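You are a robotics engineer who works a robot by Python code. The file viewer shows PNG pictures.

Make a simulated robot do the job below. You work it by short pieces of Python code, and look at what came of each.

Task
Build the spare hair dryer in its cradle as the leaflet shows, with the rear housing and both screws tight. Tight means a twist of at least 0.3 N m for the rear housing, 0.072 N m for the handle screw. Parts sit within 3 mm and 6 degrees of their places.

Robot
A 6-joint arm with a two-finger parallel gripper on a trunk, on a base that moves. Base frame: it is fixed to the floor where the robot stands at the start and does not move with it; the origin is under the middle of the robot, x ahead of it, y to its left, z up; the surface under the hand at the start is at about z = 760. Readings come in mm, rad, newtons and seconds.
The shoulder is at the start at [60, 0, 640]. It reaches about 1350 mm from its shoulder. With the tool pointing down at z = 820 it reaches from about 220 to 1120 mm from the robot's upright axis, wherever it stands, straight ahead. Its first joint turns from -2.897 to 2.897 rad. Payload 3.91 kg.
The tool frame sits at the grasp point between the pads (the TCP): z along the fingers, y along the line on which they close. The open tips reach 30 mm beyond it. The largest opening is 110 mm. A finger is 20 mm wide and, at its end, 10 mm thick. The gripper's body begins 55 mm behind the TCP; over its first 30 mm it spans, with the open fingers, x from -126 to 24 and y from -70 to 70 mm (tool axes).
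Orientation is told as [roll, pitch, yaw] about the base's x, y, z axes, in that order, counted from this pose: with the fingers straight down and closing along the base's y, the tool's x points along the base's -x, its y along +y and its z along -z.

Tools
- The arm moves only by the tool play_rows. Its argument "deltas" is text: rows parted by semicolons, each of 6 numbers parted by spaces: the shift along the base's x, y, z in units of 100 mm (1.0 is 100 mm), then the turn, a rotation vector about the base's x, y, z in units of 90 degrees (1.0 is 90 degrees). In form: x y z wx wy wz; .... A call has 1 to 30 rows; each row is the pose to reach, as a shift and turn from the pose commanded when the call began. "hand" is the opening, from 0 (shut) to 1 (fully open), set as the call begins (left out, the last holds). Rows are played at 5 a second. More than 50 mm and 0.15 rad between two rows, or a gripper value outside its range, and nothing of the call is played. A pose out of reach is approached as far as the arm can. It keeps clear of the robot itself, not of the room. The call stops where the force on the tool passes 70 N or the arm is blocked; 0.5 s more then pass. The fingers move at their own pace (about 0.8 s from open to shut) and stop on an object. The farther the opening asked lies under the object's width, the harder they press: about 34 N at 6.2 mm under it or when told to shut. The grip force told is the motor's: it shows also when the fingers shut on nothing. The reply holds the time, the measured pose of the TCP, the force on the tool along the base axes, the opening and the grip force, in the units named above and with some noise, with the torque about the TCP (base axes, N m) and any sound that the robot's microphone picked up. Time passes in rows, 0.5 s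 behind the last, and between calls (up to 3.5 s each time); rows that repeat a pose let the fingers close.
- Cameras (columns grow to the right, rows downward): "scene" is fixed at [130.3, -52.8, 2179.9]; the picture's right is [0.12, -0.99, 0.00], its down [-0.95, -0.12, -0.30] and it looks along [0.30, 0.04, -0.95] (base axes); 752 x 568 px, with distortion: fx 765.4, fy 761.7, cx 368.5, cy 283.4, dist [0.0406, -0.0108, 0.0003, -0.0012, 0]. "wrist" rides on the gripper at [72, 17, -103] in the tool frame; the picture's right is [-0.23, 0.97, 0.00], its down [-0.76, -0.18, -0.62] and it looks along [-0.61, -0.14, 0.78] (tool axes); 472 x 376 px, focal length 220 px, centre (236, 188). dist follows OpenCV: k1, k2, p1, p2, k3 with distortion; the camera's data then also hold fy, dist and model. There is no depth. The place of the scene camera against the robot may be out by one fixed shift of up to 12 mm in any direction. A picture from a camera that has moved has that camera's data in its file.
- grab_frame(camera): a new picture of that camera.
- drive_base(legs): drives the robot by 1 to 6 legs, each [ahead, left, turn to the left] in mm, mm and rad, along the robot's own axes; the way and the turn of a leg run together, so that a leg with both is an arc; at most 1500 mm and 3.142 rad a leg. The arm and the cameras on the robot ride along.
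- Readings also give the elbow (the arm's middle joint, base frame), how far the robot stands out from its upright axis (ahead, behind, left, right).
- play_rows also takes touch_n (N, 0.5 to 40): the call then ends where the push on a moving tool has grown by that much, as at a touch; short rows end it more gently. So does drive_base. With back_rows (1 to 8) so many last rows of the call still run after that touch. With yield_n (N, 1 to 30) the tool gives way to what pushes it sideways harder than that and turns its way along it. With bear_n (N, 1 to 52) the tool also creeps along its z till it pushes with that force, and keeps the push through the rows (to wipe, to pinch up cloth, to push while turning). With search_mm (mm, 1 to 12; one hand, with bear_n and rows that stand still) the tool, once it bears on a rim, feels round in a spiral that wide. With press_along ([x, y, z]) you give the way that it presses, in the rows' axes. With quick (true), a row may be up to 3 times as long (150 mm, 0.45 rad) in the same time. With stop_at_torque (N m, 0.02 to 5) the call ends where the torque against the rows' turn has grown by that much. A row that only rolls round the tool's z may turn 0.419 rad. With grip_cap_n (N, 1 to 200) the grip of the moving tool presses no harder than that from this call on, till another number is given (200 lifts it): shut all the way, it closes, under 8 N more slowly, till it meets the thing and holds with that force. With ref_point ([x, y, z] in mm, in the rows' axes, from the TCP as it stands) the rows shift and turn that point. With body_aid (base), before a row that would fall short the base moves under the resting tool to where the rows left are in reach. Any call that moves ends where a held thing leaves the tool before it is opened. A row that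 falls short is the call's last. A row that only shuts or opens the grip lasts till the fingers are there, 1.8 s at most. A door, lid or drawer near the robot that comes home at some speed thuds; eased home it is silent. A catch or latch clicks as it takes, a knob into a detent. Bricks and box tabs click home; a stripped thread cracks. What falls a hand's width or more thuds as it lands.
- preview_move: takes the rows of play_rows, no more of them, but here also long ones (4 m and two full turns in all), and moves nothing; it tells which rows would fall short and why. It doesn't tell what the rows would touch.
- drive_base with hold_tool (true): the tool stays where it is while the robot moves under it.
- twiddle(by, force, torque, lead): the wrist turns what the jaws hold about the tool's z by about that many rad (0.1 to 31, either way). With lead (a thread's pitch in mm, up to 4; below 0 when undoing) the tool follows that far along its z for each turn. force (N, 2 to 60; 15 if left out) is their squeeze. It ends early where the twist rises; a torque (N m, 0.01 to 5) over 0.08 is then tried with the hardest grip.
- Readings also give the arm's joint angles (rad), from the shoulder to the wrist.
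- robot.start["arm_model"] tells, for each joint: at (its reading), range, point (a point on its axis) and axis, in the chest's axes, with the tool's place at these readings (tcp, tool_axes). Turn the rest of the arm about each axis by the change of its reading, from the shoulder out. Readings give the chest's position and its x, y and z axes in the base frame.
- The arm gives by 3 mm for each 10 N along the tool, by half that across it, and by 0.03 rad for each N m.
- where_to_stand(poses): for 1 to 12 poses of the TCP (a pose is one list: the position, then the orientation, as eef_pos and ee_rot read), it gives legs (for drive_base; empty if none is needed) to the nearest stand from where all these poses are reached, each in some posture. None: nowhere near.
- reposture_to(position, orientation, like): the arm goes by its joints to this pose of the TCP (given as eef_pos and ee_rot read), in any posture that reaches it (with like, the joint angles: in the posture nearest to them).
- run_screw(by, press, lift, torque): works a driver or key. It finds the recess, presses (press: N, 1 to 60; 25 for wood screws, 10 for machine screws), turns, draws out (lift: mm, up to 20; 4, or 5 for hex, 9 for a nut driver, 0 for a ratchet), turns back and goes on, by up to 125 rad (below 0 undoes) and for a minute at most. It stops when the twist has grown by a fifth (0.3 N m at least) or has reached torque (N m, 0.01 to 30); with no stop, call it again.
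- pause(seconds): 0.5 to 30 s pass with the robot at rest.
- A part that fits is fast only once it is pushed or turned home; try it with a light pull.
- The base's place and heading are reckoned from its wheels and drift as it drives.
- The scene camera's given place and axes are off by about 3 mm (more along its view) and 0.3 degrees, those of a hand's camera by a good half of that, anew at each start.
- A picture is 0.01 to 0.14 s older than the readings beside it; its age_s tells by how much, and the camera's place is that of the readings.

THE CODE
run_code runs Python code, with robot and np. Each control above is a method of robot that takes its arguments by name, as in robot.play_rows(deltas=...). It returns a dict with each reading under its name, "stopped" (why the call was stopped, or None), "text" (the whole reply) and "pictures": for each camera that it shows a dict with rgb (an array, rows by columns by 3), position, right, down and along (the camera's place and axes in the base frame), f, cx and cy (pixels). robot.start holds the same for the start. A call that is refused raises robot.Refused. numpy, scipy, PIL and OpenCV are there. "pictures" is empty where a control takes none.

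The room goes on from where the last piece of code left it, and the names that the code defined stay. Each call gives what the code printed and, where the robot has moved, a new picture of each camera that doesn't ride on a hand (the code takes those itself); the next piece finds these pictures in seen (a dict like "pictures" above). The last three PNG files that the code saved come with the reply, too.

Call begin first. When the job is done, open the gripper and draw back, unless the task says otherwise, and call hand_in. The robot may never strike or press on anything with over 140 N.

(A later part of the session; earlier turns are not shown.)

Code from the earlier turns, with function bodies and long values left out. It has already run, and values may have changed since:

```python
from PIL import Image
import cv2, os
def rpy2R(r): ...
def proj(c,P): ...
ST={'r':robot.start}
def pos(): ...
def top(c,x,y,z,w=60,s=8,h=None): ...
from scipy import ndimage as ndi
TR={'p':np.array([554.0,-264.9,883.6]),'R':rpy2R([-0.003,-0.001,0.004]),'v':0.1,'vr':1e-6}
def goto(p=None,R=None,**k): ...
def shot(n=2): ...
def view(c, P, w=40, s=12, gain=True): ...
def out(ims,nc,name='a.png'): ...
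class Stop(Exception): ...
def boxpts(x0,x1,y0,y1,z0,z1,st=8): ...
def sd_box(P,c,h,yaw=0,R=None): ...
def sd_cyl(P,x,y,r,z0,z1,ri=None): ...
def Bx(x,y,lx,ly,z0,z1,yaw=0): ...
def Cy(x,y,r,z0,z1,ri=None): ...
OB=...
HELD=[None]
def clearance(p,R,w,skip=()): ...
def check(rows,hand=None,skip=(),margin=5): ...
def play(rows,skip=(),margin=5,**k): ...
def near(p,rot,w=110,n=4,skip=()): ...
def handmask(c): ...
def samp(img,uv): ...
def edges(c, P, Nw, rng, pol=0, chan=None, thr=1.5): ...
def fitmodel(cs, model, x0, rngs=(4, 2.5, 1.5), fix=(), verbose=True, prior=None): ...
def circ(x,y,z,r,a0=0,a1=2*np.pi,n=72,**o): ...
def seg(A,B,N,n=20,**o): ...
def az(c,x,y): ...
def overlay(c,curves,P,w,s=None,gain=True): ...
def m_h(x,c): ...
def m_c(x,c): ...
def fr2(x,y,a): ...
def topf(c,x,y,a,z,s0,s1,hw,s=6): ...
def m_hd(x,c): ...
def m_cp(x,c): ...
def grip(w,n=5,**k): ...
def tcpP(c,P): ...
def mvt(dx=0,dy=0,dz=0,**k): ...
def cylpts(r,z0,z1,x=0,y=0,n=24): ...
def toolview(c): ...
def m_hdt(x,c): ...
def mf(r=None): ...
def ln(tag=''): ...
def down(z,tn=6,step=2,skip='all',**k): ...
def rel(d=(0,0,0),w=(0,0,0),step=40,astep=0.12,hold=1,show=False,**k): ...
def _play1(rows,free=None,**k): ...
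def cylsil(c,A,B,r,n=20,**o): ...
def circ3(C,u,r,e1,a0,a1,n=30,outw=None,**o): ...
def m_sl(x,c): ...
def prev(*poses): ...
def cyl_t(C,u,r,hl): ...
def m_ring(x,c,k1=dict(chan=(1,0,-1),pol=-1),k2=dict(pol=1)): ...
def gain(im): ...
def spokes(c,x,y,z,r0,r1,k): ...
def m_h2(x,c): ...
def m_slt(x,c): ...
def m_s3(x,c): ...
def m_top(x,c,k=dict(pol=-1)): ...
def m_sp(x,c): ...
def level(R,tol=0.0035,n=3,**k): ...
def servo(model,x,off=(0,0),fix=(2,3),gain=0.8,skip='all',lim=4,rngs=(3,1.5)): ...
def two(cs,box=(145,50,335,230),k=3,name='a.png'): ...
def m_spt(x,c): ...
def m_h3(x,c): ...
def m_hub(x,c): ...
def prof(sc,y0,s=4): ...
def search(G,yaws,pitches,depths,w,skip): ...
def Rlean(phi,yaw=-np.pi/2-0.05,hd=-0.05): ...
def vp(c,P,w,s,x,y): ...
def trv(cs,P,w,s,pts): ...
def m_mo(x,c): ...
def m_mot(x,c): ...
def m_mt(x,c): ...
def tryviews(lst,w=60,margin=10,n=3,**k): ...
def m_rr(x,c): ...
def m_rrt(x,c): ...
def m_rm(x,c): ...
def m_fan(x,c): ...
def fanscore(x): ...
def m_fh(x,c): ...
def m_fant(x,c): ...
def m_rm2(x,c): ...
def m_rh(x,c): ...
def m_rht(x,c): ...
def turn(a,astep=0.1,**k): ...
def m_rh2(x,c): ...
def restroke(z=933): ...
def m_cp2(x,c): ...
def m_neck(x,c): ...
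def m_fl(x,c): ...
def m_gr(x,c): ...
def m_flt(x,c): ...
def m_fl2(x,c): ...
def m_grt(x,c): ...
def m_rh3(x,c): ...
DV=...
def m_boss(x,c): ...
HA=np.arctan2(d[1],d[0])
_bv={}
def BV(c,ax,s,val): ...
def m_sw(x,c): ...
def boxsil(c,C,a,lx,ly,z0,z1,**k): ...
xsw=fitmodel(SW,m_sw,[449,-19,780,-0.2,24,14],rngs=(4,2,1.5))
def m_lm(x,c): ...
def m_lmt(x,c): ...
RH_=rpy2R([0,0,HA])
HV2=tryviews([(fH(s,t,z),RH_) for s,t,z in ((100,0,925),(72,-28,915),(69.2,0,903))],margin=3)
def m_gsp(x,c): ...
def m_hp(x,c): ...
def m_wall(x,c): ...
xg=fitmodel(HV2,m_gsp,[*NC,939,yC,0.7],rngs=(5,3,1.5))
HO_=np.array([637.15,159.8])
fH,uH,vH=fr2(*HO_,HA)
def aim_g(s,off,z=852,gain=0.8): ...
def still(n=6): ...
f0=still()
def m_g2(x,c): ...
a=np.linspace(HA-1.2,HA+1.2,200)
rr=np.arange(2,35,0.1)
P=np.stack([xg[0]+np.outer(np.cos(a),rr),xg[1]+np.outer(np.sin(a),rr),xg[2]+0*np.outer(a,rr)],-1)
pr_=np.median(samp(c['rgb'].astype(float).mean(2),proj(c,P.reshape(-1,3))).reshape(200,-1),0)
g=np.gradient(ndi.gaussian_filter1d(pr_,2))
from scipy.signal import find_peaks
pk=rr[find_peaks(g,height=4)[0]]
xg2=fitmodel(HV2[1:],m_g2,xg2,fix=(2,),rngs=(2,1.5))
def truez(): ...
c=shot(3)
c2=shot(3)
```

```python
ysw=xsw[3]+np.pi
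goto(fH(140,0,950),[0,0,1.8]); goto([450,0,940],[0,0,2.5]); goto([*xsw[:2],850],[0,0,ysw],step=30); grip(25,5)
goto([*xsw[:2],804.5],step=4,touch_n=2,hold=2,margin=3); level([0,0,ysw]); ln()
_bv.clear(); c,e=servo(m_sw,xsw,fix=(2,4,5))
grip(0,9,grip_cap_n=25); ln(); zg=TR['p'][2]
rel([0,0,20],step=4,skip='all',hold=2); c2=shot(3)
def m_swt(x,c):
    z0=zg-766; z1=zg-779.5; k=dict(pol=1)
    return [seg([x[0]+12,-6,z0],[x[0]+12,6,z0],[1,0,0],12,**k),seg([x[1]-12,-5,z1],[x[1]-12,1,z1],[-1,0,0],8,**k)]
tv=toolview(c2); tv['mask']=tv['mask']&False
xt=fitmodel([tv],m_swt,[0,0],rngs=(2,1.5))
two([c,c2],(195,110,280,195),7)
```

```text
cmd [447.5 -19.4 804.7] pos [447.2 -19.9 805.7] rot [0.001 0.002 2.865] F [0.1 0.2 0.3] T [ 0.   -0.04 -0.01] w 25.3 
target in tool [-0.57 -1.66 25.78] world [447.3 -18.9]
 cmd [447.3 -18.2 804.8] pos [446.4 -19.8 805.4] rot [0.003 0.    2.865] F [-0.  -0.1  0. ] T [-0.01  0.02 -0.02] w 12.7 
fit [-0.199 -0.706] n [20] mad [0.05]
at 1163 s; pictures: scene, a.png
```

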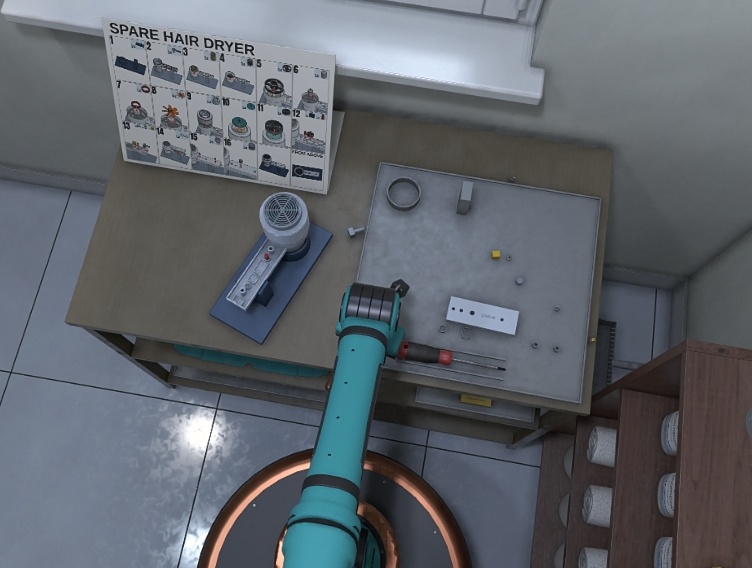

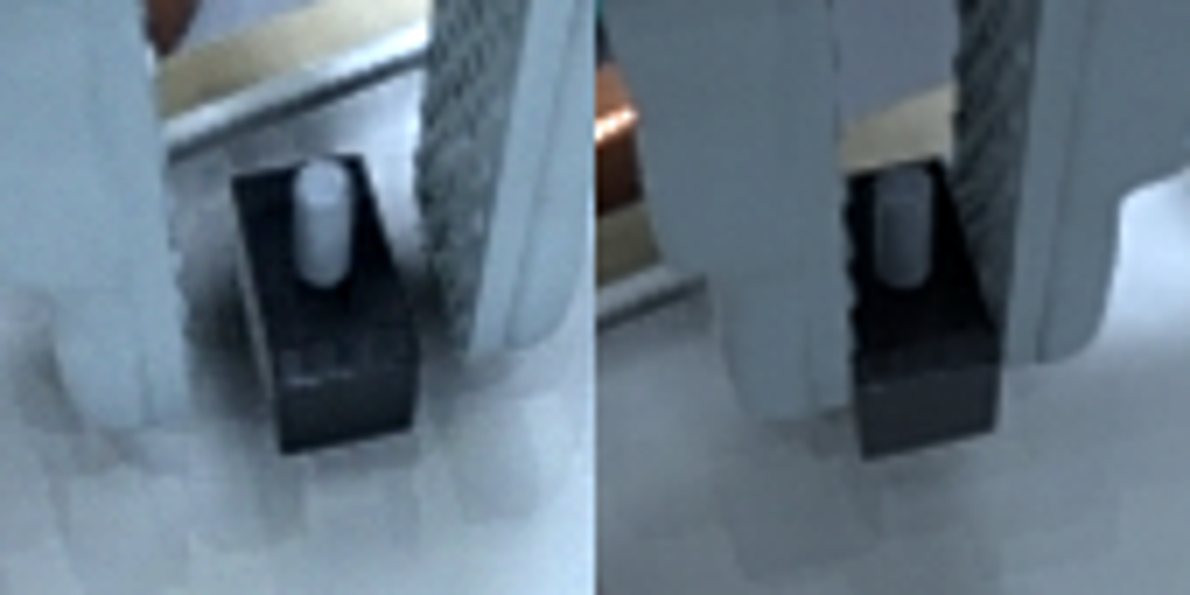

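```python
del OB['switch']; HELD[0]=boxpts(-12.5,12,-7,7,10,39.3,4); zb=39.3
rel([0,0,110],step=30,skip=('tray',)); goto(fH(120,0,935),RH_,step=30); goto(fH(88.1,0,915),step=10); goto(fH(88.1,0,897),step=3,touch_n=3,margin=1,hold=2); level(RH_); ln()
def aim_g2(s,off,z=852,gain=0.8):
    c=shot(2); x=fitmodel([c],m_g2,xg2,fix=(3,4,5,6),rngs=(4,2,1.5),verbose=False); dg=x[:3]-xg2[:3]
    e=tcpP(c,fH(s,0,z)+dg); d=e[:2]-np.array(off); print('corr',dg.round(2),'target in tool',e.round(2),'move',d.round(2))
    if np.linalg.norm(d)>3: raise Stop('too far')
    if gain and np.linalg.norm(d)>0.35: mvt(d[0]*gain,d[1]*gain,0,skip='all',hold=2)
    return c
def creep(zfloor,zb,fmax=4,step=1.0,tz=None,extra=2.5):
    while TR['p'][2]-zb>zfloor-extra:
        rel([0,0,-step],hold=1,skip='all',free=False); f=still(3); r=ST['r']
        print('cmd bottom %.1f'%(TR['p'][2]-zb),'read %.1f'%(pos()[2]-zb),'F tool',f.round(1),'' if tz is None else 'true %.1f'%(tz()[2]-zb),*[l for l in r['text'].split('\n') if 'heard' in l])
        if f[2]<-fmax or np.linalg.norm(f[:2])>5: break
aim_g2(88.5,(-0.4,-0.3)); c=aim_g2(88.5,(-0.4,-0.3),gain=0.5)
creep(847.7,zb,tz=truez)
c2=shot(); two([c,c2],(180,80,300,200),5)
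```

```text
Traceback (most recent call last):
  File "code111", line 3, in <module>
    rel([0,0,110],step=30,skip=('tray',)); goto(fH(120,0,935),RH_,step=30); goto(fH(88.1,0,915),step=10); goto(fH(88.1,0,897),step=3,touch_n=3,margin=1,hold=2); level(RH_); ln()
                                                                                                          ~~~~^^^^^^^^^^^^^^^^^^^^^^^^^^^^^^^^^^^^^^^^^^^^^^^^^
  File "code16", line 32, in goto
    return rel(d,w,**k)
  File "code30", line 16, in rel
    r=play(rows,**k)
  File "code23", line 59, in play
    if bad: raise Stop('would collide: %s'%bad)
            ^^^^^^^^^^^^^^^^^^^^^^^^^^^^^^^^^^^
Stop: would collide: {'handle': (np.float64(0.7), array([12.,  7., 39.]), array([557., 196., 897.]))}
at 1168 s; pictures: scene
```

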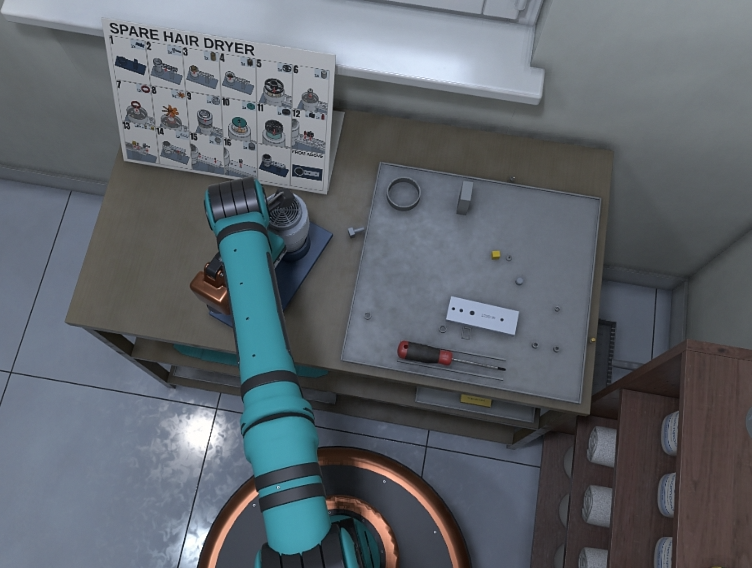

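```python
goto(fH(88.1,0,896),step=3,touch_n=3,margin=1,hold=2,skip=('handle',)); level(RH_); ln()
def aim_g2(s,off,z=852,gain=0.8):
    c=shot(2); x=fitmodel([c],m_g2,xg2,fix=(3,4,5,6),rngs=(4,2,1.5),verbose=False); dg=x[:3]-xg2[:3]
    e=tcpP(c,fH(s,0,z)+dg); d=e[:2]-np.array(off); print('corr',dg.round(2),'target in tool',e.round(2),'move',d.round(2))
    if np.linalg.norm(d)>3: raise Stop('too far')
    if gain and np.linalg.norm(d)>0.35: mvt(d[0]*gain,d[1]*gain,0,skip='all',hold=2)
    return c
def creep(zfloor,zb,fmax=4,step=1.0,tz=None,extra=2.5):
    while TR['p'][2]-zb>zfloor-extra:
        r0=rel([0,0,-step],hold=1,skip='all',free=False); f=still(3); r=ST['r']
        print('cmd bottom %.1f'%(TR['p'][2]-zb),'read %.1f'%(pos()[2]-zb),'F tool',f.round(1),'' if tz is None else 'true %.1f'%(tz()[2]-zb),*[l for l in (r0['text']+'\n'+r['text']).split('\n') if 'heard' in l])
        if f[2]<-fmax or np.linalg.norm(f[:2])>5: break
aim_g2(88.5,(-0.4,-0.3)); c=aim_g2(88.5,(-0.4,-0.3),gain=0.5)
creep(847.7,zb,tz=truez)
c2=shot(); two([c,c2],(180,80,300,200),5)
```

```text
cmd [556.8 195.6 896. ] pos [557.1 196.  896. ] rot [-0.003  0.002  2.723] F [-0.   0.  -0.2] T [ 0.03  0.01 -0.03] w 12.7 
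corr [-0.07 -0.44  0.69] target in tool [-0.36  0.48 43.46] move [0.04 0.78]
corr [0.23 0.09 0.3 ] target in tool [-0.51 -0.07 43.36] move [-0.11  0.23]
cmd bottom 855.7 read 856.4 F tool [-0.1 -0.1 -0. ] true 856.0
cmd bottom 854.7 read 854.9 F tool [-0.  -0.1 -0. ] true 854.7
cmd bottom 853.7 read 852.5 F tool [ 0.1 -0.1  0.3] true 853.5
cmd bottom 852.7 read 852.9 F tool [ 0.  -0.   0.1] true 852.3
cmd bottom 851.7 read 851.6 F tool [ 0.3  0.1 -0.1] true 851.1
cmd bottom 850.7 read 850.0 F tool [-0.9 -0.3 -0.4] true 849.9
cmd bottom 849.7 read 848.2 F tool [-0.3 -0.   0.1] true 848.9
cmd bottom 848.7 read 848.2 F tool [ 0.  -0.1  0.1] true 848.9
cmd bottom 847.7 read 847.0 F tool [-0.2  0.4 -0.6] true 847.9
cmd bottom 846.7 read 847.0 F tool [-0.2 -0.6 -3. ] true 847.8
cmd bottom 845.7 read 846.9 F tool [ 0.2  0.3 -8.4] true 847.7
at 1185 s; pictures: scene, a.png
```

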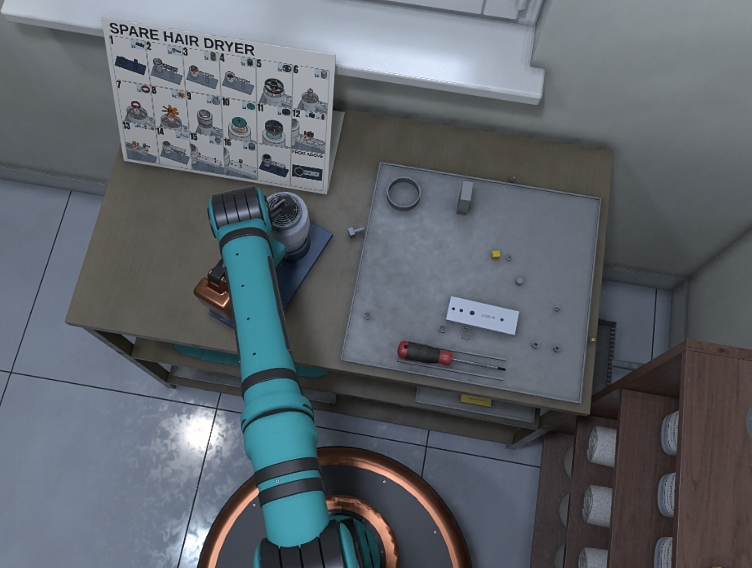

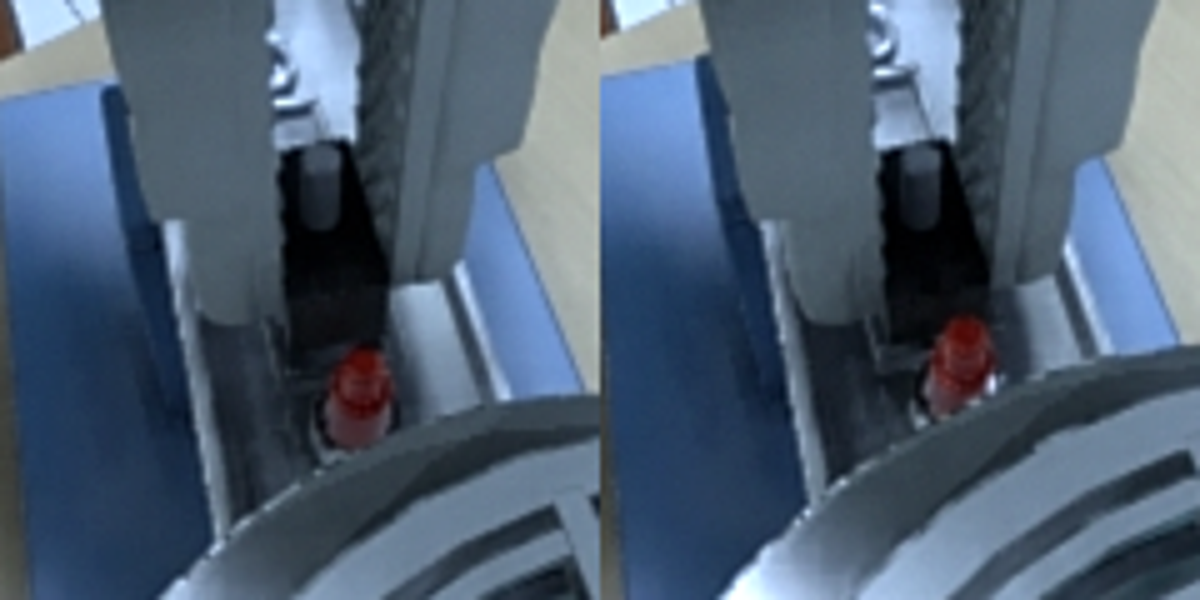

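```python
rel([0,0,2.2],hold=1,skip='all',free=False)
grip(19,5); HELD[0]=None
rel([0,0,32],step=3,skip='all',touch_n=3)
OB['switchin']=Bx(*fH(88.5,0,0)[:2],24,14,848,862,HA); OB['stem']=Cy(*fH(88.5,0,0)[:2],3,860,877)
goto(fH(120,0,935),RH_); grip(50,4); csw=shot(3)
goto([520,50,960],[0,0,1.4]); goto([540,-380,900],[0,0,0])
Pfu=np.array([517.6,-431,772.]); Pcp=np.array([665,-237,773.]); Pkn=np.array([620,-287,772.])
FU_=tryviews([([517,-431,826],[0,0,0]),([545,-431,826],[0,0,0]),([517,-431,826],[0,0,-1.2]),([517,-431,826],[0,0,0.9])],margin=8)
goto([640,-260,860],[0,0,0.9])
CP=tryviews([([650,-255,830],[0,0,1.5]),([650,-255,830],[0,0,0.7]),([650,-255,830],[0,0,0]),([650,-255,830],[0,0,-0.9]),([650,-255,830],[0,0,-1.8])],margin=8)
out([view(c,Pfu,36,8) for c in FU_]+[view(csw,fH(88,0,858),54,8*36/54)]+[view(c,Pcp,36,8) for c in CP]+[view(c,Pkn,36,8) for c in CP],5); print(len(FU_),len(CP))
```

```text
4 5
at 1219 s; pictures: scene, a.png
```

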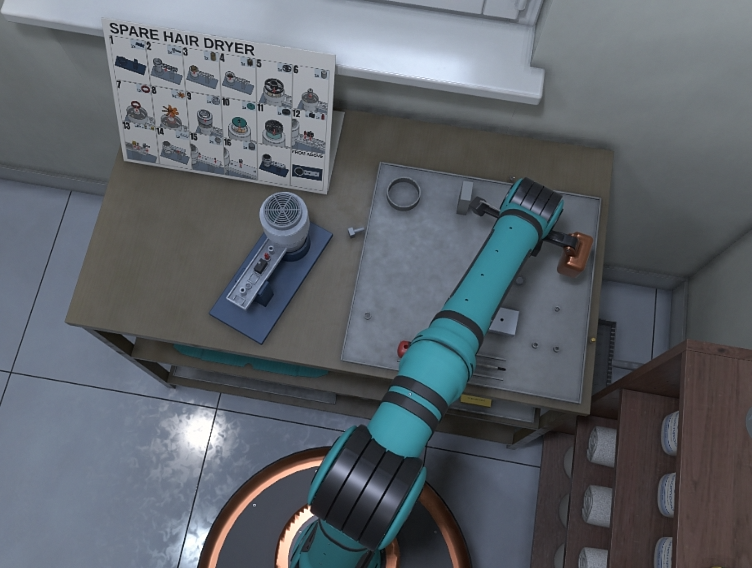

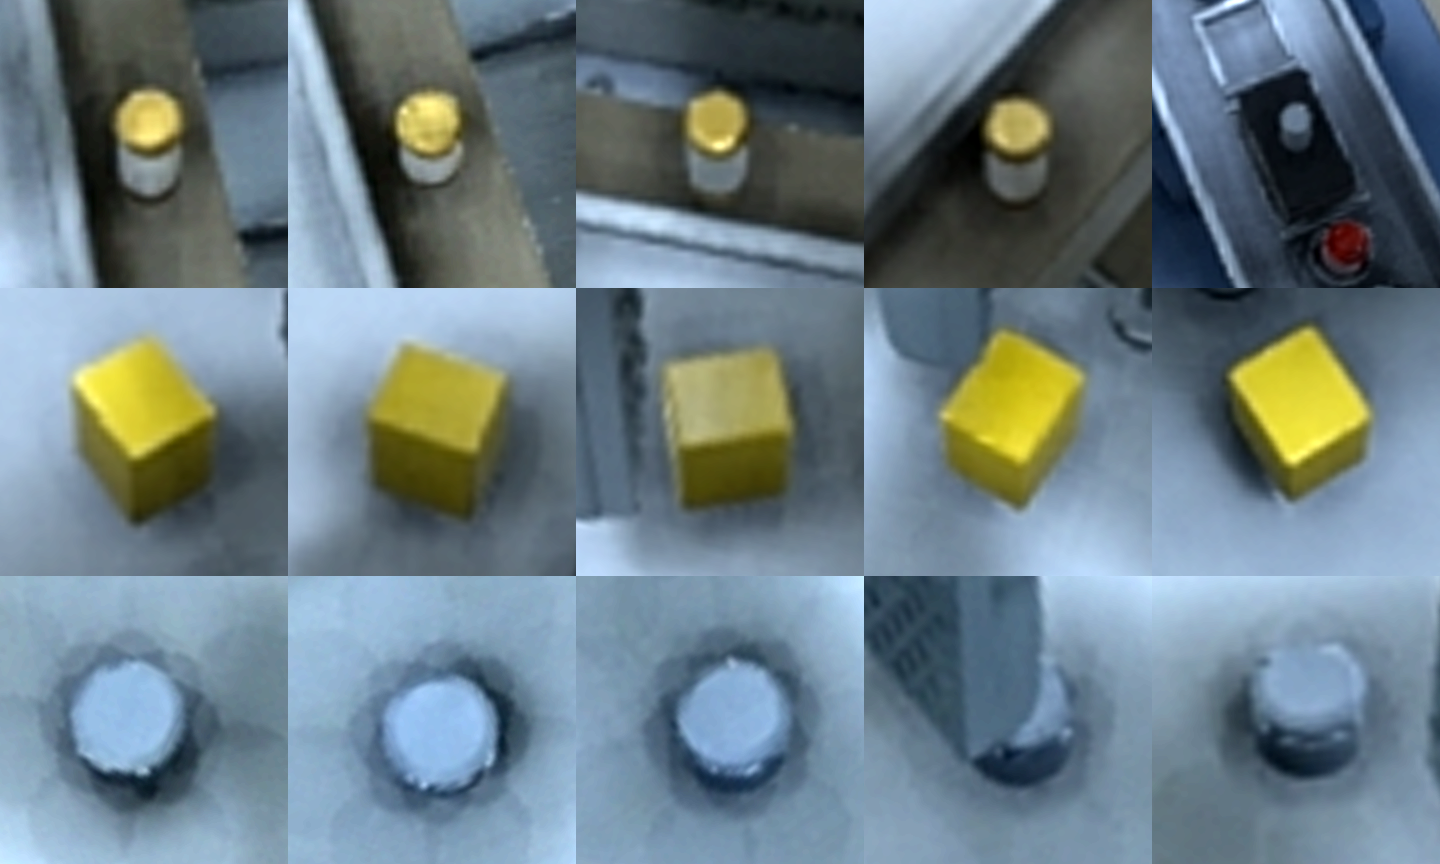

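```python
def m_fu(x,c):
    a=az(c,x[0],x[1]); k=dict(chan=(1,0,-1),pol=-1)
    return [circ(x[0],x[1],x[2],x[3],a-1.5,a+1.5,n=16,**k),circ(x[0],x[1],x[2]-3,x[3],a+1.9,a+4.4,n=16,**k)]
xfu=fitmodel(FU_,m_fu,[517.6,-431,776,4],rngs=(3,1.5,1.2))
def m_cap(x,c): return boxsil(c,x[:2],x[3],x[4],x[5],766,x[2],chan=(.5,.5,-1),pol=-1)
_bv.clear(); xcp=fitmodel(CP,m_cap,[665,-237,782,1.45,14,12],rngs=(4,2,1.5))
def m_kn(x,c):
    a=az(c,x[0],x[1]); return [circ(x[0],x[1],x[2],x[3],a-1.5,a+1.5,n=20,pol=-1),circ(x[0],x[1],766,x[4],a+2.3,a+4.0,n=12,pol=1)]
xkn=fitmodel([CP[i] for i in (0,2,4)],m_kn,[619,-287,778,7,6.5],rngs=(3,1.5,1.2))
a=gain(top(FU_[0],*xfu[:2],770,40,8)); cv2.circle(a,(160,160),3,(255,0,0),-1)
b=gain(top(FU_[2],*xfu[:2],770,40,8)); cv2.circle(b,(160,160),3,(255,0,0),-1)
out([overlay(FU_[0],m_fu(xfu,FU_[0]),Pfu,40,8),a,b,overlay(CP[0],m_cap(xcp,CP[0]),Pcp,40,8),overlay(CP[4],m_kn(xkn,CP[4]),Pkn,40,8)],5)
```

```text
fit [ 518.345 -431.696  777.749    3.27 ] n [32, 30, 32, 32] mad [0.11, 0.4, 0.21, 0.19]
fit [ 664.203 -238.036  783.976    1.745   13.045   10.82 ] n [48, 48, 37, 39, 48] mad [0.18, 0.16, 0.19, 0.23, 0.23]
fit [ 617.875 -287.78   777.071    6.188    6.954] n [29, 32, 32] mad [0.49, 0.36, 0.48]
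at 1219 s; pictures: a.png
```

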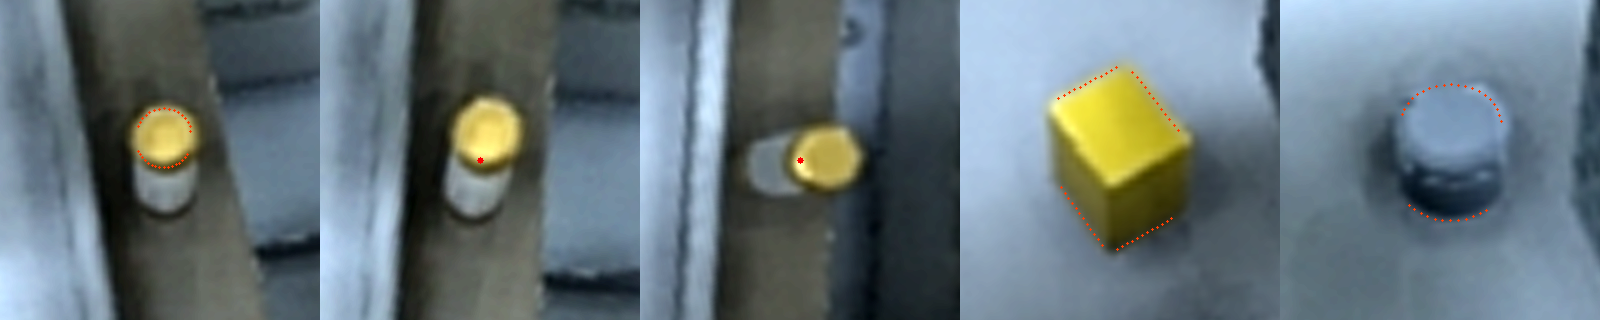

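```python
OB['fuse']=Cy(*xfu[:2],4,760,777.5); OB['cap']=Bx(*xcp[:2],14,12,760,784,xcp[3]); OB['knob']=Cy(*xkn[:2],7.5,760,778)
goto([600,-300,880],[0,0,0]); Ru=rpy2R([0,0,1.52]); pu=np.r_[xfu[:2],0]-Ru@np.array([-3,0,0])
print(near(pu+[0,0,799.2],Ru,18,5))
goto(pu+[0,0,850],Ru); grip(18,5)
goto(pu+[0,0,812],Ru,step=5,touch_n=3,hold=2,margin=3); level(Ru); ln()
c,e=servo(m_fu,xfu,off=(-3,0),fix=(2,3))
goto([*TR['p'][:2],799.2],step=2,touch_n=2.5,hold=2,margin=1.5)
c,e=servo(m_fu,xfu,off=(-3,0),fix=(2,3))
grip(0,9,grip_cap_n=12); ln(); zg=TR['p'][2]
rel([0,0,20],step=4,skip='all',hold=2); grip(0,3,grip_cap_n=22); c2=shot(3)
two([c,c2],(200,115,275,190),8)
```

```text
[('tray', 3.9, [-10, -19, 30]), ('fuse', 5.1, [-2, 9, 22]), ('table', 9.2, [-10, 9, 30]), ('shelf', 11.0, [81, 37, -116]), ('cover', 60.3, [-127, -37, -42])]
 cmd [ 518.2 -434.6  811.9] pos [ 518.1 -434.2  811.4] rot [ 0.001 -0.002  1.519] F [ 0.3 -0.3 -0.1] T [0.   0.01 0.01] w 18.2 
target in tool [-3.26 -0.54 34.29] world [ 518.4 -431.2]
target in tool [-3.18  0.3  21.73] world [ 518.1 -431.8]
 cmd [ 518.6 -434.5  799.2] pos [ 517.8 -434.3  799.7] rot [ 0.003 -0.006  1.521] F [-0.1  0.1  0.4] T [-0.03 -0.01 -0.01] w 6.9
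at 1238 s; pictures: scene, a.png
```

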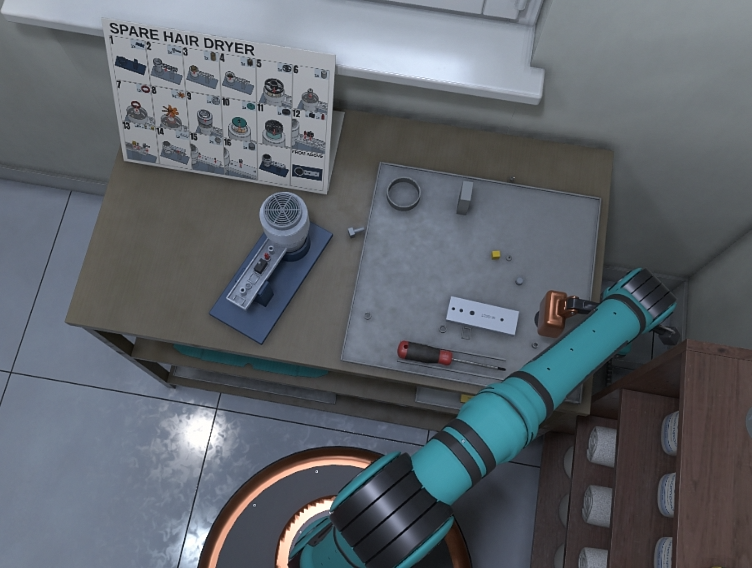

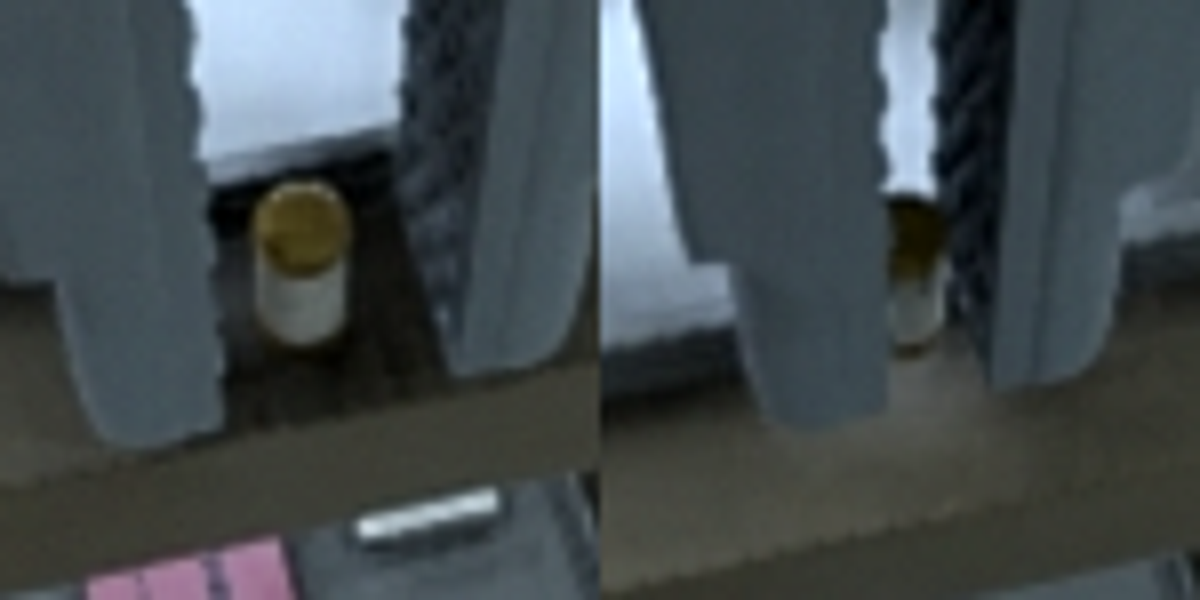

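```python
del OB['fuse']; zb=39.2; HELD[0]=cylpts(4,22,zb,-3.2,0,8)
rel([0,25,110],step=25,skip=('table','tray')); goto([520,-100,945],[0,0,2.0],step=35); goto(fH(140,0,935),RH_,step=35); goto(fH(127.3,0,915),step=10)
goto(fH(127.3,0,896),step=3,touch_n=3,margin=1,hold=2,skip=('handle',)); level(RH_); ln()
def ridge_off(c,A,B,z,rng=2.0):
    # offset (mm, along n) of a bright ridge from the line A-B
    A=np.r_[A[:2],z];B=np.r_[B[:2],z]; t=(B-A)/np.linalg.norm(B-A); n=np.array([-t[1],t[0],0]); s=np.arange(-rng-1,rng+1,0.05); k=np.linspace(0,1,20)
    P=A+k[:,None,None]*(B-A)+s[None,:,None]*n; uv=proj(c,P.reshape(-1,3)); v=samp(c['rgb'].astype(float).mean(2),uv).reshape(20,-1)
    ok=samp(handmask(c).astype(float),uv).reshape(20,-1).max(1)<0.5
    if ok.sum()<4: return None
    g=-ndi.gaussian_filter1d(v[ok].mean(0),11,order=2); g[:20]=-9; g[-20:]=-9
    return round(float(s[g.argmax()]),2)
def hcorr(c,verbose=True):
    _bv.clear(); x=fitmodel([c],lambda x,c:m_wall(x,c)+m_hp(x,c),[*HO_,HA],fix=(2,),rngs=(2,1.5),verbose=False,prior=[(0,HO_[0],2),(1,HO_[1],2)])
    d=np.r_[x[:2]-HO_,0]
    o=dict(wall_s=round(d@uH,2),wall_t=round(d@vH,2),capnear=ridge_off(c,fH(105.3,5,0),fH(105.3,-5,0),852),capfar=ridge_off(c,fH(121.7,5,0),fH(121.7,-5,0),852),capL=ridge_off(c,fH(107,7.2,0),fH(119,7.2,0),852),capR=ridge_off(c,fH(107,-7.2,0),fH(119,-7.2,0),852))
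    if verbose: print(o)
    return o
for k in (DV[2],DV[5],HV2[0],csw): hcorr(k)
c=shot(3); o=hcorr(c); print(tcpP(c,fH(130.5,0,852)))
im=topf(c,*HO_,HA,852,45,150,24,10); Image.fromarray(im).save('a.png')
```

```text
cmd [520.8 211.4 896. ] pos [522.  210.8 896.8] rot [-0.003  0.     2.727] F [-0.1 -0.3  0.1] T [0. 0. 0.] w 6.9 
{'wall_s': np.float64(0.09), 'wall_t': np.float64(-0.41), 'capnear': 0.05, 'capfar': 0.45, 'capL': -0.1, 'capR': -0.35}
{'wall_s': np.float64(0.1), 'wall_t': np.float64(0.34), 'capnear': -0.1, 'capfar': 0.1, 'capL': 0.25, 'capR': 0.1}
{'wall_s': np.float64(0.01), 'wall_t': np.float64(0.28), 'capnear': -0.75, 'capfar': None, 'capL': None, 'capR': None}
{'wall_s': np.float64(-0.64), 'wall_t': np.float64(0.17), 'capnear': -0.85, 'capfar': -0.6, 'capL': 0.1, 'capR': -0.1}
{'wall_s': np.float64(-0.79), 'wall_t': np.float64(-0.12), 'capnear': -1.45, 'capfar': -1.65, 'capL': -0.15, 'capR': -1.85}
[-4.515 -0.198 44.217]
at 1251 s; pictures: scene, a.png
```

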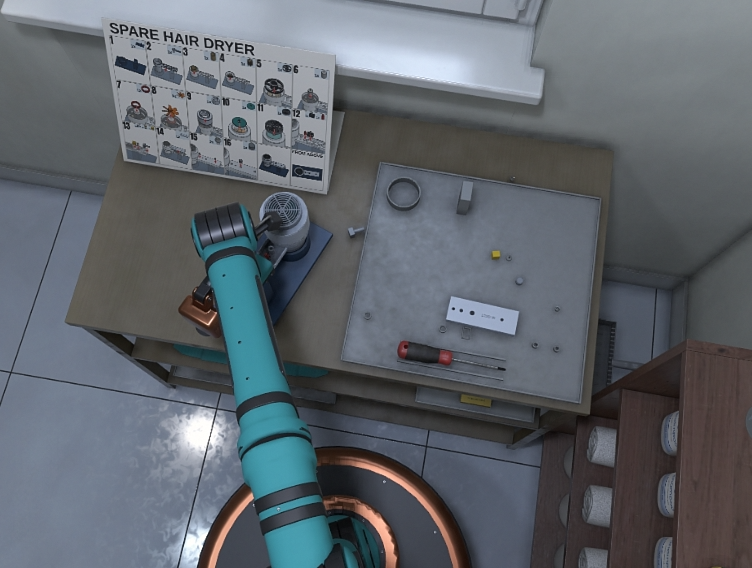

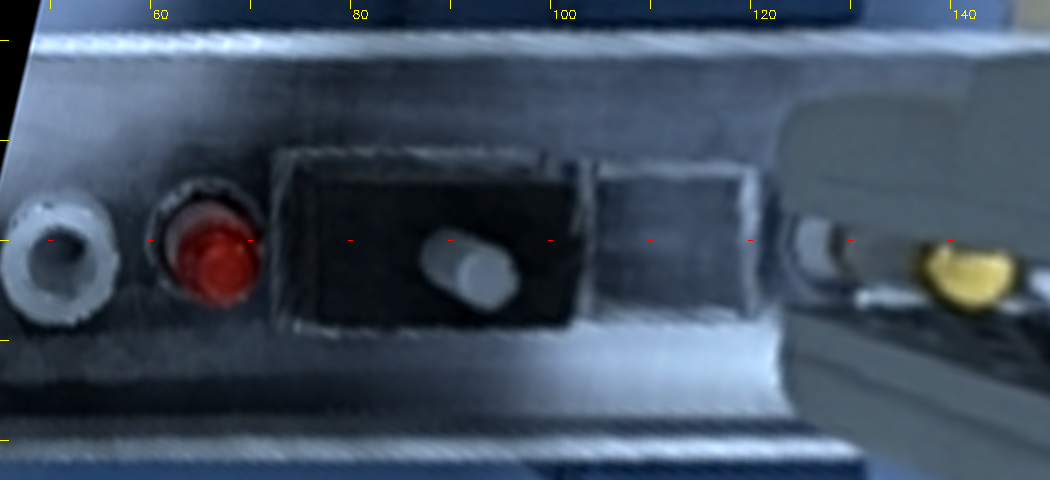

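```python
rel([0,0,-2],skip='all',hold=0)
creep(847.7,zb)
c2=shot(); two([c2],(180,80,300,200),5)
```

```text
cmd bottom 853.8 read 854.4 F tool [-0.2 -0.3  0.3] 
cmd bottom 852.8 read 853.2 F tool [0.3 0.  0.1] 
cmd bottom 851.8 read 851.8 F tool [-0.2 -0.4  0.2] 
cmd bottom 850.8 read 851.5 F tool [ 0.3 -0.5  0.2] 
cmd bottom 849.8 read 850.2 F tool [ 0.6 -0.6 -0.4] 
cmd bottom 848.8 read 848.9 F tool [ 0.1  0.  -0.6] 
cmd bottom 847.8 read 848.8 F tool [-0.5 -0.9 -3. ] 
cmd bottom 846.8 read 848.8 F tool [-0.1  0.6 -5.4]
at 1261 s; pictures: scene, a.png
```

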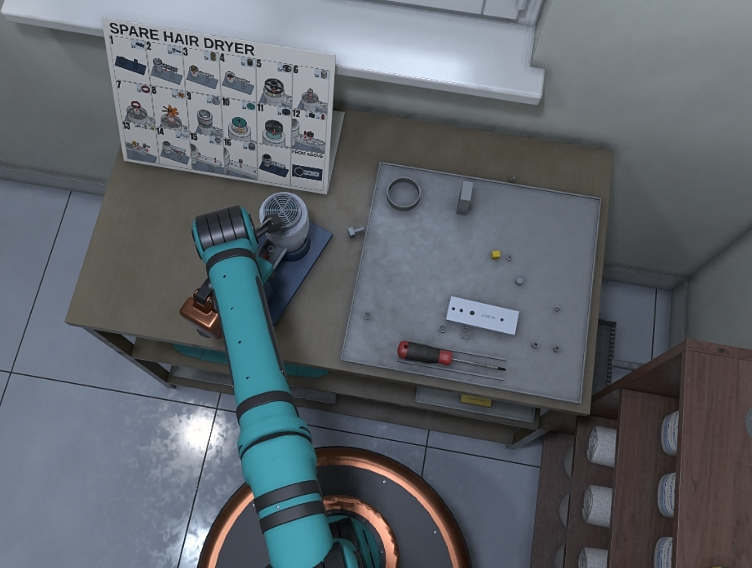

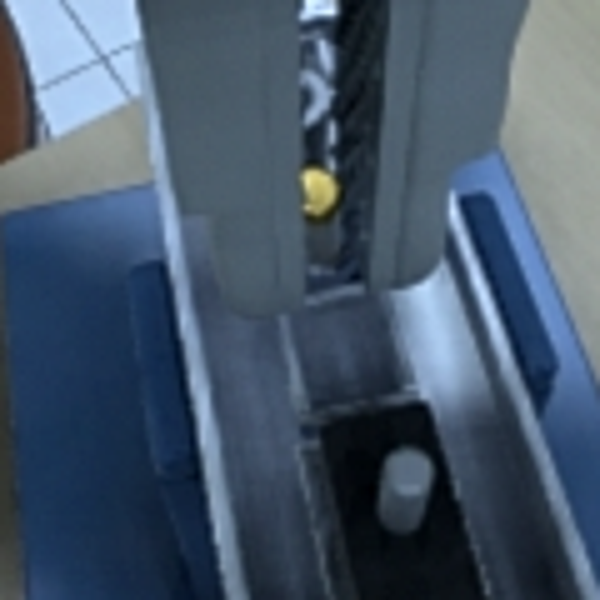

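```python
rel([0,0,1.8],hold=1,skip='all',free=False)
grip(14,5); HELD[0]=None
rel([0,0,32],step=3,skip='all',touch_n=3); OB['fusein']=Cy(*fH(130.5,0,0)[:2],4,848,866)
goto(fH(140,0,935),RH_); grip(40,4); cfu=shot(3)
ycp=xcp[3]
goto([520,0,960],[0,0,2.2],step=35); goto([*xcp[:2],900],[0,0,ycp],step=35); grip(23,5); goto([*xcp[:2],835],step=20)
goto([*xcp[:2],805],step=4,touch_n=2.5,hold=2,margin=3); level([0,0,ycp]); ln()
_bv.clear(); c,e=servo(m_cap,xcp,fix=(2,4,5))
grip(0,9,grip_cap_n=22); ln(); zg=TR['p'][2]; zb=zg-766
rel([0,0,20],step=4,skip='all',hold=2); c2=shot(3)
def m_cpt(x,c):
    k=dict(chan=(.5,.5,-1),pol=-1)
    return [seg([x[0]+6.52,-5,zb],[x[0]+6.52,4,zb],[1,0,0],12,**k),seg([x[1]-6.52,-4,zg-784],[x[1]-6.52,1,zg-784],[-1,0,0],8,**k)]
tv=toolview(c2); tv['mask']=tv['mask']&False
xt=fitmodel([tv],m_cpt,[0,0],rngs=(2,1.5))
two([c,c2],(195,110,280,195),6); out([view(cfu,fH(125,0,858),54,8)],1,'b.png')
```

```text
cmd [ 664.4 -237.9  805.1] pos [ 663.4 -237.4  806.3] rot [0.003 0.003 1.739] F [ 0.1 -0.2  0.2] T [ 0.   -0.03  0.  ] w 23.0 
target in tool [ 0.5  -0.22 21.75] world [ 664.4 -238. ]
 cmd [ 664.5 -238.2  805. ] pos [ 664.9 -237.6  804.4] rot [-0.005  0.     1.749] F [-0.1 -0.1  0.9] T [ 0.01  0.02 -0.01] w 11.3 
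fit [-0.056  0.746] n [20] mad [0.02]
at 1286 s; pictures: scene, a.png, b.png
```

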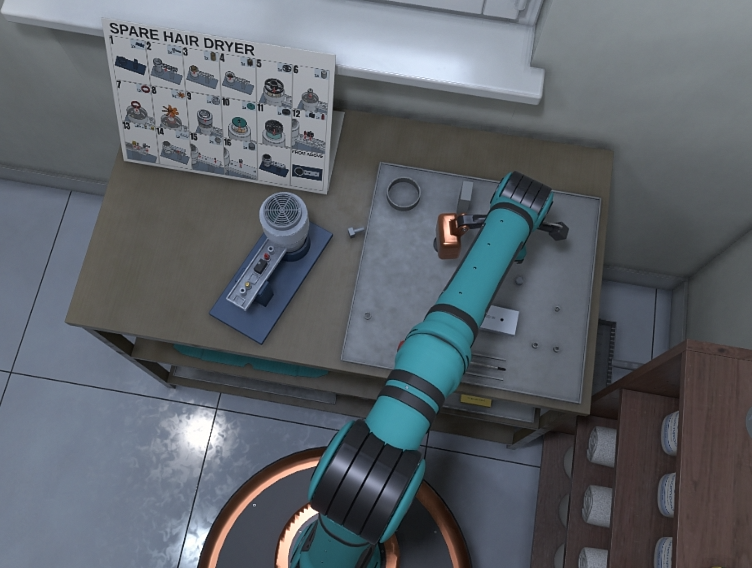

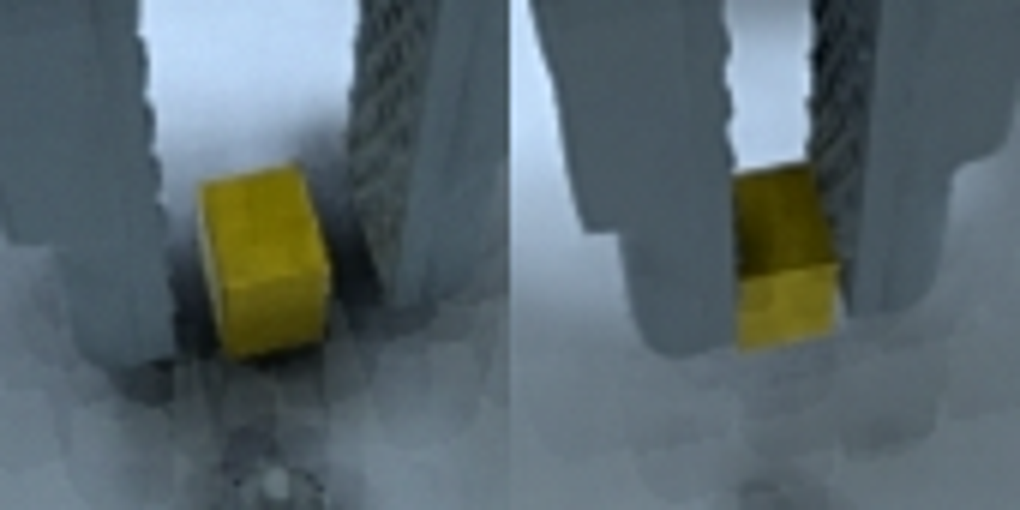

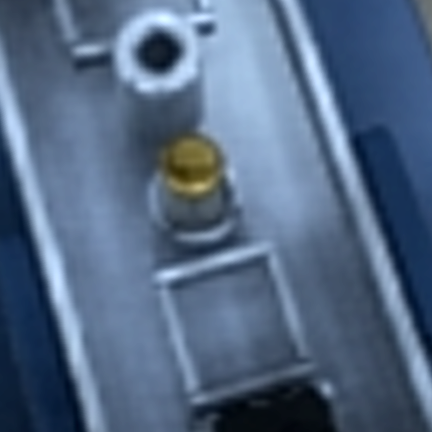

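```python
del OB['cap']; HELD[0]=boxpts(-7,7,-6,6,21,zb,4)
rel([0,0,125],step=30,skip=('tray',)); goto([520,0,955],[0,0,2.3],step=35); goto(fH(125,0,935),RH_,step=35); goto(fH(113.7,0,915),step=10,margin=2)
goto(fH(113.7,0,896),step=3,touch_n=3,margin=1,hold=2,skip=('handle',)); level(RH_); ln()
def m_b1(x,c):
    f,u,v=fr2(x[0],x[1],HA); return [circ(*f(52.5,0,0)[:2],866.6,5.3,n=30,pol=-1,thr=3)]+m_wall([x[0],x[1],HA],c)
def hc2(c):
    _bv.clear(); x=fitmodel([c],m_b1,HO_,rngs=(3,1.5),verbose=False); d=np.r_[x-HO_,0]; print('boss1 shift s,t',round(d@uH,2),round(d@vH,2)); return d
c=shot(3); o=hcorr(c); d=hc2(c); print(tcpP(c,fH(113.5,0,852)+d))
im=topf(c,*HO_,HA,852,45,150,24,10); Image.fromarray(im).save('a.png')
```

```text
cmd [533.2 205.9 896.3] pos [533.  205.3 897.7] rot [-0.001 -0.003  2.722] F [-0.  -0.2 -0.3] T [-0.01 -0.01  0.01] w 11.3 
{'wall_s': np.float64(0.55), 'wall_t': np.float64(-0.11), 'capnear': 1.4, 'capfar': -1.95, 'capL': None, 'capR': None}
boss1 shift s,t 0.33 -0.15
[-0.163 -0.453 44.972]
at 1296 s; pictures: scene, a.png
```

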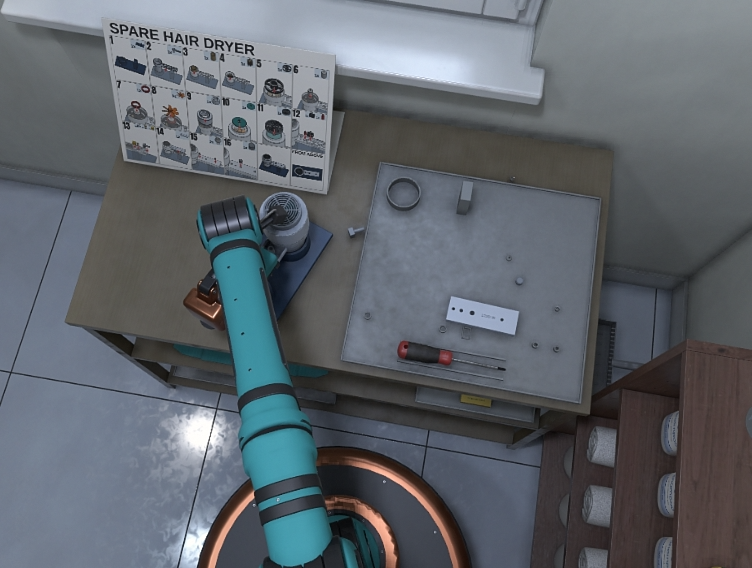

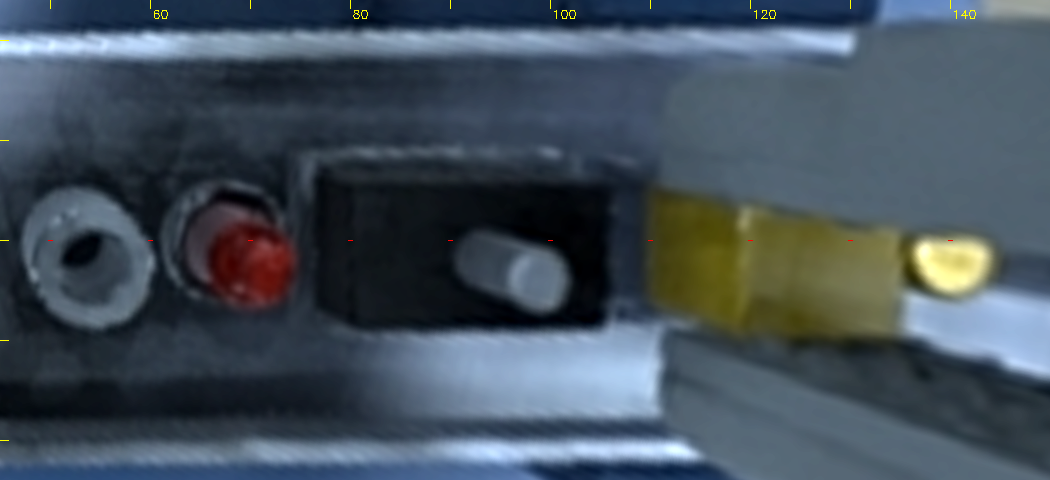

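```python
rel([0,0,-3],skip='all',hold=0)
creep(847.7,zb)
ok=TR['p'][2]-zb<848.5
if ok:
    rel([0,0,1.8],hold=1,skip='all',free=False)
    grip(18,5); HELD[0]=None
    rel([0,0,32],step=3,skip='all',touch_n=3); OB['capin']=Bx(*fH(113.5,0,0)[:2],14,12,848,866,HA)
    goto(fH(140,0,935),RH_); grip(50,4); ccp=shot(3)
    goto([560,60,990],[0,0,1.6]); goto([680,10,975],[0,0,0]); Pco=np.array([682,40,768.])
    CO=tryviews([([700,30,840],[0,0,0]),([690,30,828],[0,0,-0.4]),([682,35,828],[0,0,0.5]),([690,25,828],[0,0,-0.9]),([690,25,860],[0,0,-0.4]),([700,25,880],[0,0,-1.5])],margin=8)
    out([view(c,Pco,56,6) for c in CO]+[view(ccp,fH(110,0,858),84,4)],4); print(len(CO))
```

```text
cmd bottom 853.5 read 852.6 F tool [0.  0.1 0.2] 
cmd bottom 852.5 read 851.8 F tool [ 0.5 -0.1 -1.1] 
cmd bottom 851.5 read 852.4 F tool [ 0.6 -1.3 -1.5] 
cmd bottom 850.5 read 851.2 F tool [0.3 0.2 0.2] 
cmd bottom 849.5 read 848.5 F tool [ 0.1 -0.9 -0.1] 
cmd bottom 848.5 read 848.0 F tool [ 0.5  0.3 -1.5] 
cmd bottom 847.5 read 848.0 F tool [-0.4 -1.  -3.2] 
cmd bottom 846.5 read 848.0 F tool [ 0.5  0.5 -5.7] 
skipped [690, 25, 828] would collide: {'grilleon': (np.float64(8.0), array([  98.,   26., -111.]), array([690.,  25., 828.]))}
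5
at 1329 s; pictures: scene, a.png
```

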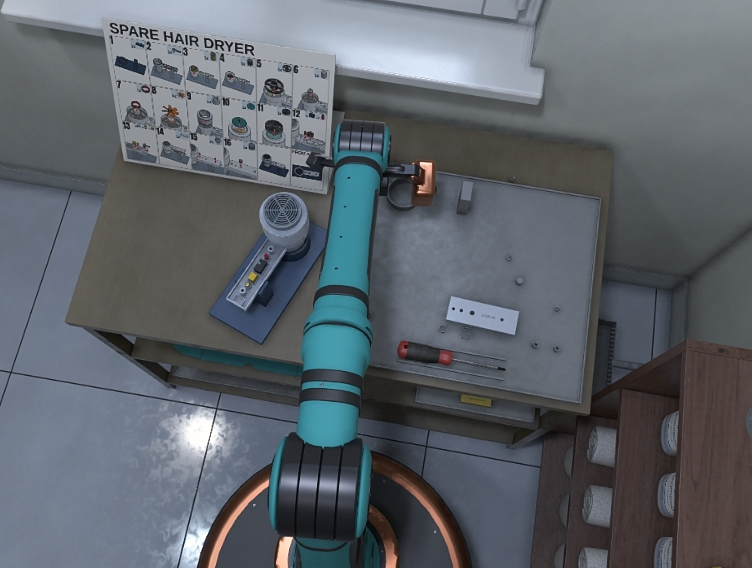

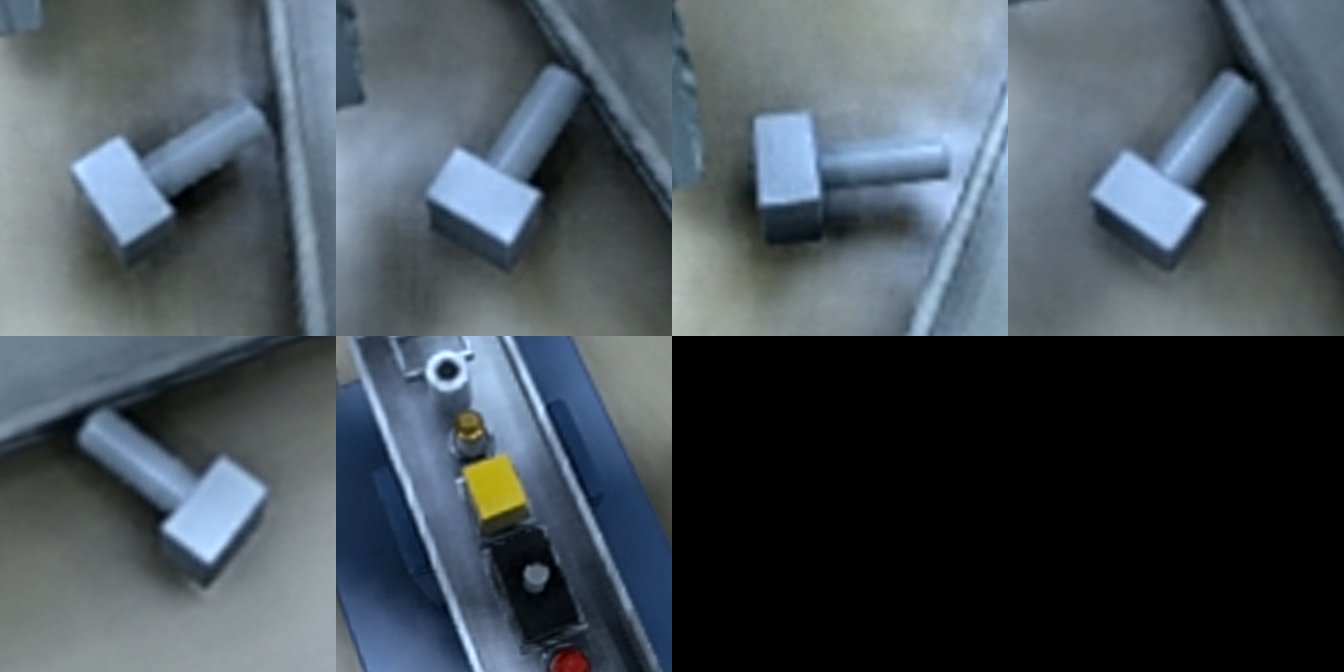

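```python
pts=[[(72,165),(122,137),(172,208),(121,237)],[(459,147),(543,196),(511,247),(426,197)],[(754,115),(811,112),(820,200),(761,203)],[(1126,151),(1204,203),(1170,254),(1091,200)],[(162,522),(224,456),(268,492),(206,558)]]
order=[(0,1,2,3),(3,0,1,2),(0,1,2,3),(3,0,1,2),(3,0,1,2)]
cs_=[]
for j in range(4):
    P,e=trv(CO[:4],Pco,56,6,[pts[i][order[i][j]] for i in range(4)]); cs_.append(P); print(P,np.abs(e).max())
cs_=np.array(cs_)
def m_co(x,c):
    f,u,v=fr2(x[0],x[1],x[3]); z=x[2]; k=dict(pol=-1)
    o=[seg(f(-5,-7,z),f(-5,7,z),-u,12,**k),seg(f(-4,8,z),f(4,8,z),v,8,**k),seg(f(-4,-8,z),f(4,-8,z),-v,8,**k),seg(f(5,-7.5,z),f(5,7.5,z),u,12,**k)]
    return o+cylsil(c,f(9,0,x[4]),f(25,0,x[4]),x[5],10,pol=-1)
d=cs_[1]-cs_[0]+cs_[2]-cs_[3]
xco=fitmodel(CO,m_co,[*cs_.mean(0),np.arctan2(d[1],d[0]),772,3.5],rngs=(3,1.5,1.2))
out([overlay(c,m_co(xco,c),Pco,56,5.5) for c in CO],5)
```

```text
[681.778  55.104 777.327] 0.8
[685.71   46.527 777.325] 0.8
[672.217  40.042 776.929] 1.0
[668.213  48.633 777.21 ] 1.1
fit [676.859  47.339 777.408  -1.13  773.449   3.604] n [51, 60, 57, 60, 60] mad [0.54, 0.37, 0.53, 0.24, 0.23]
at 1329 s; pictures: a.png
```

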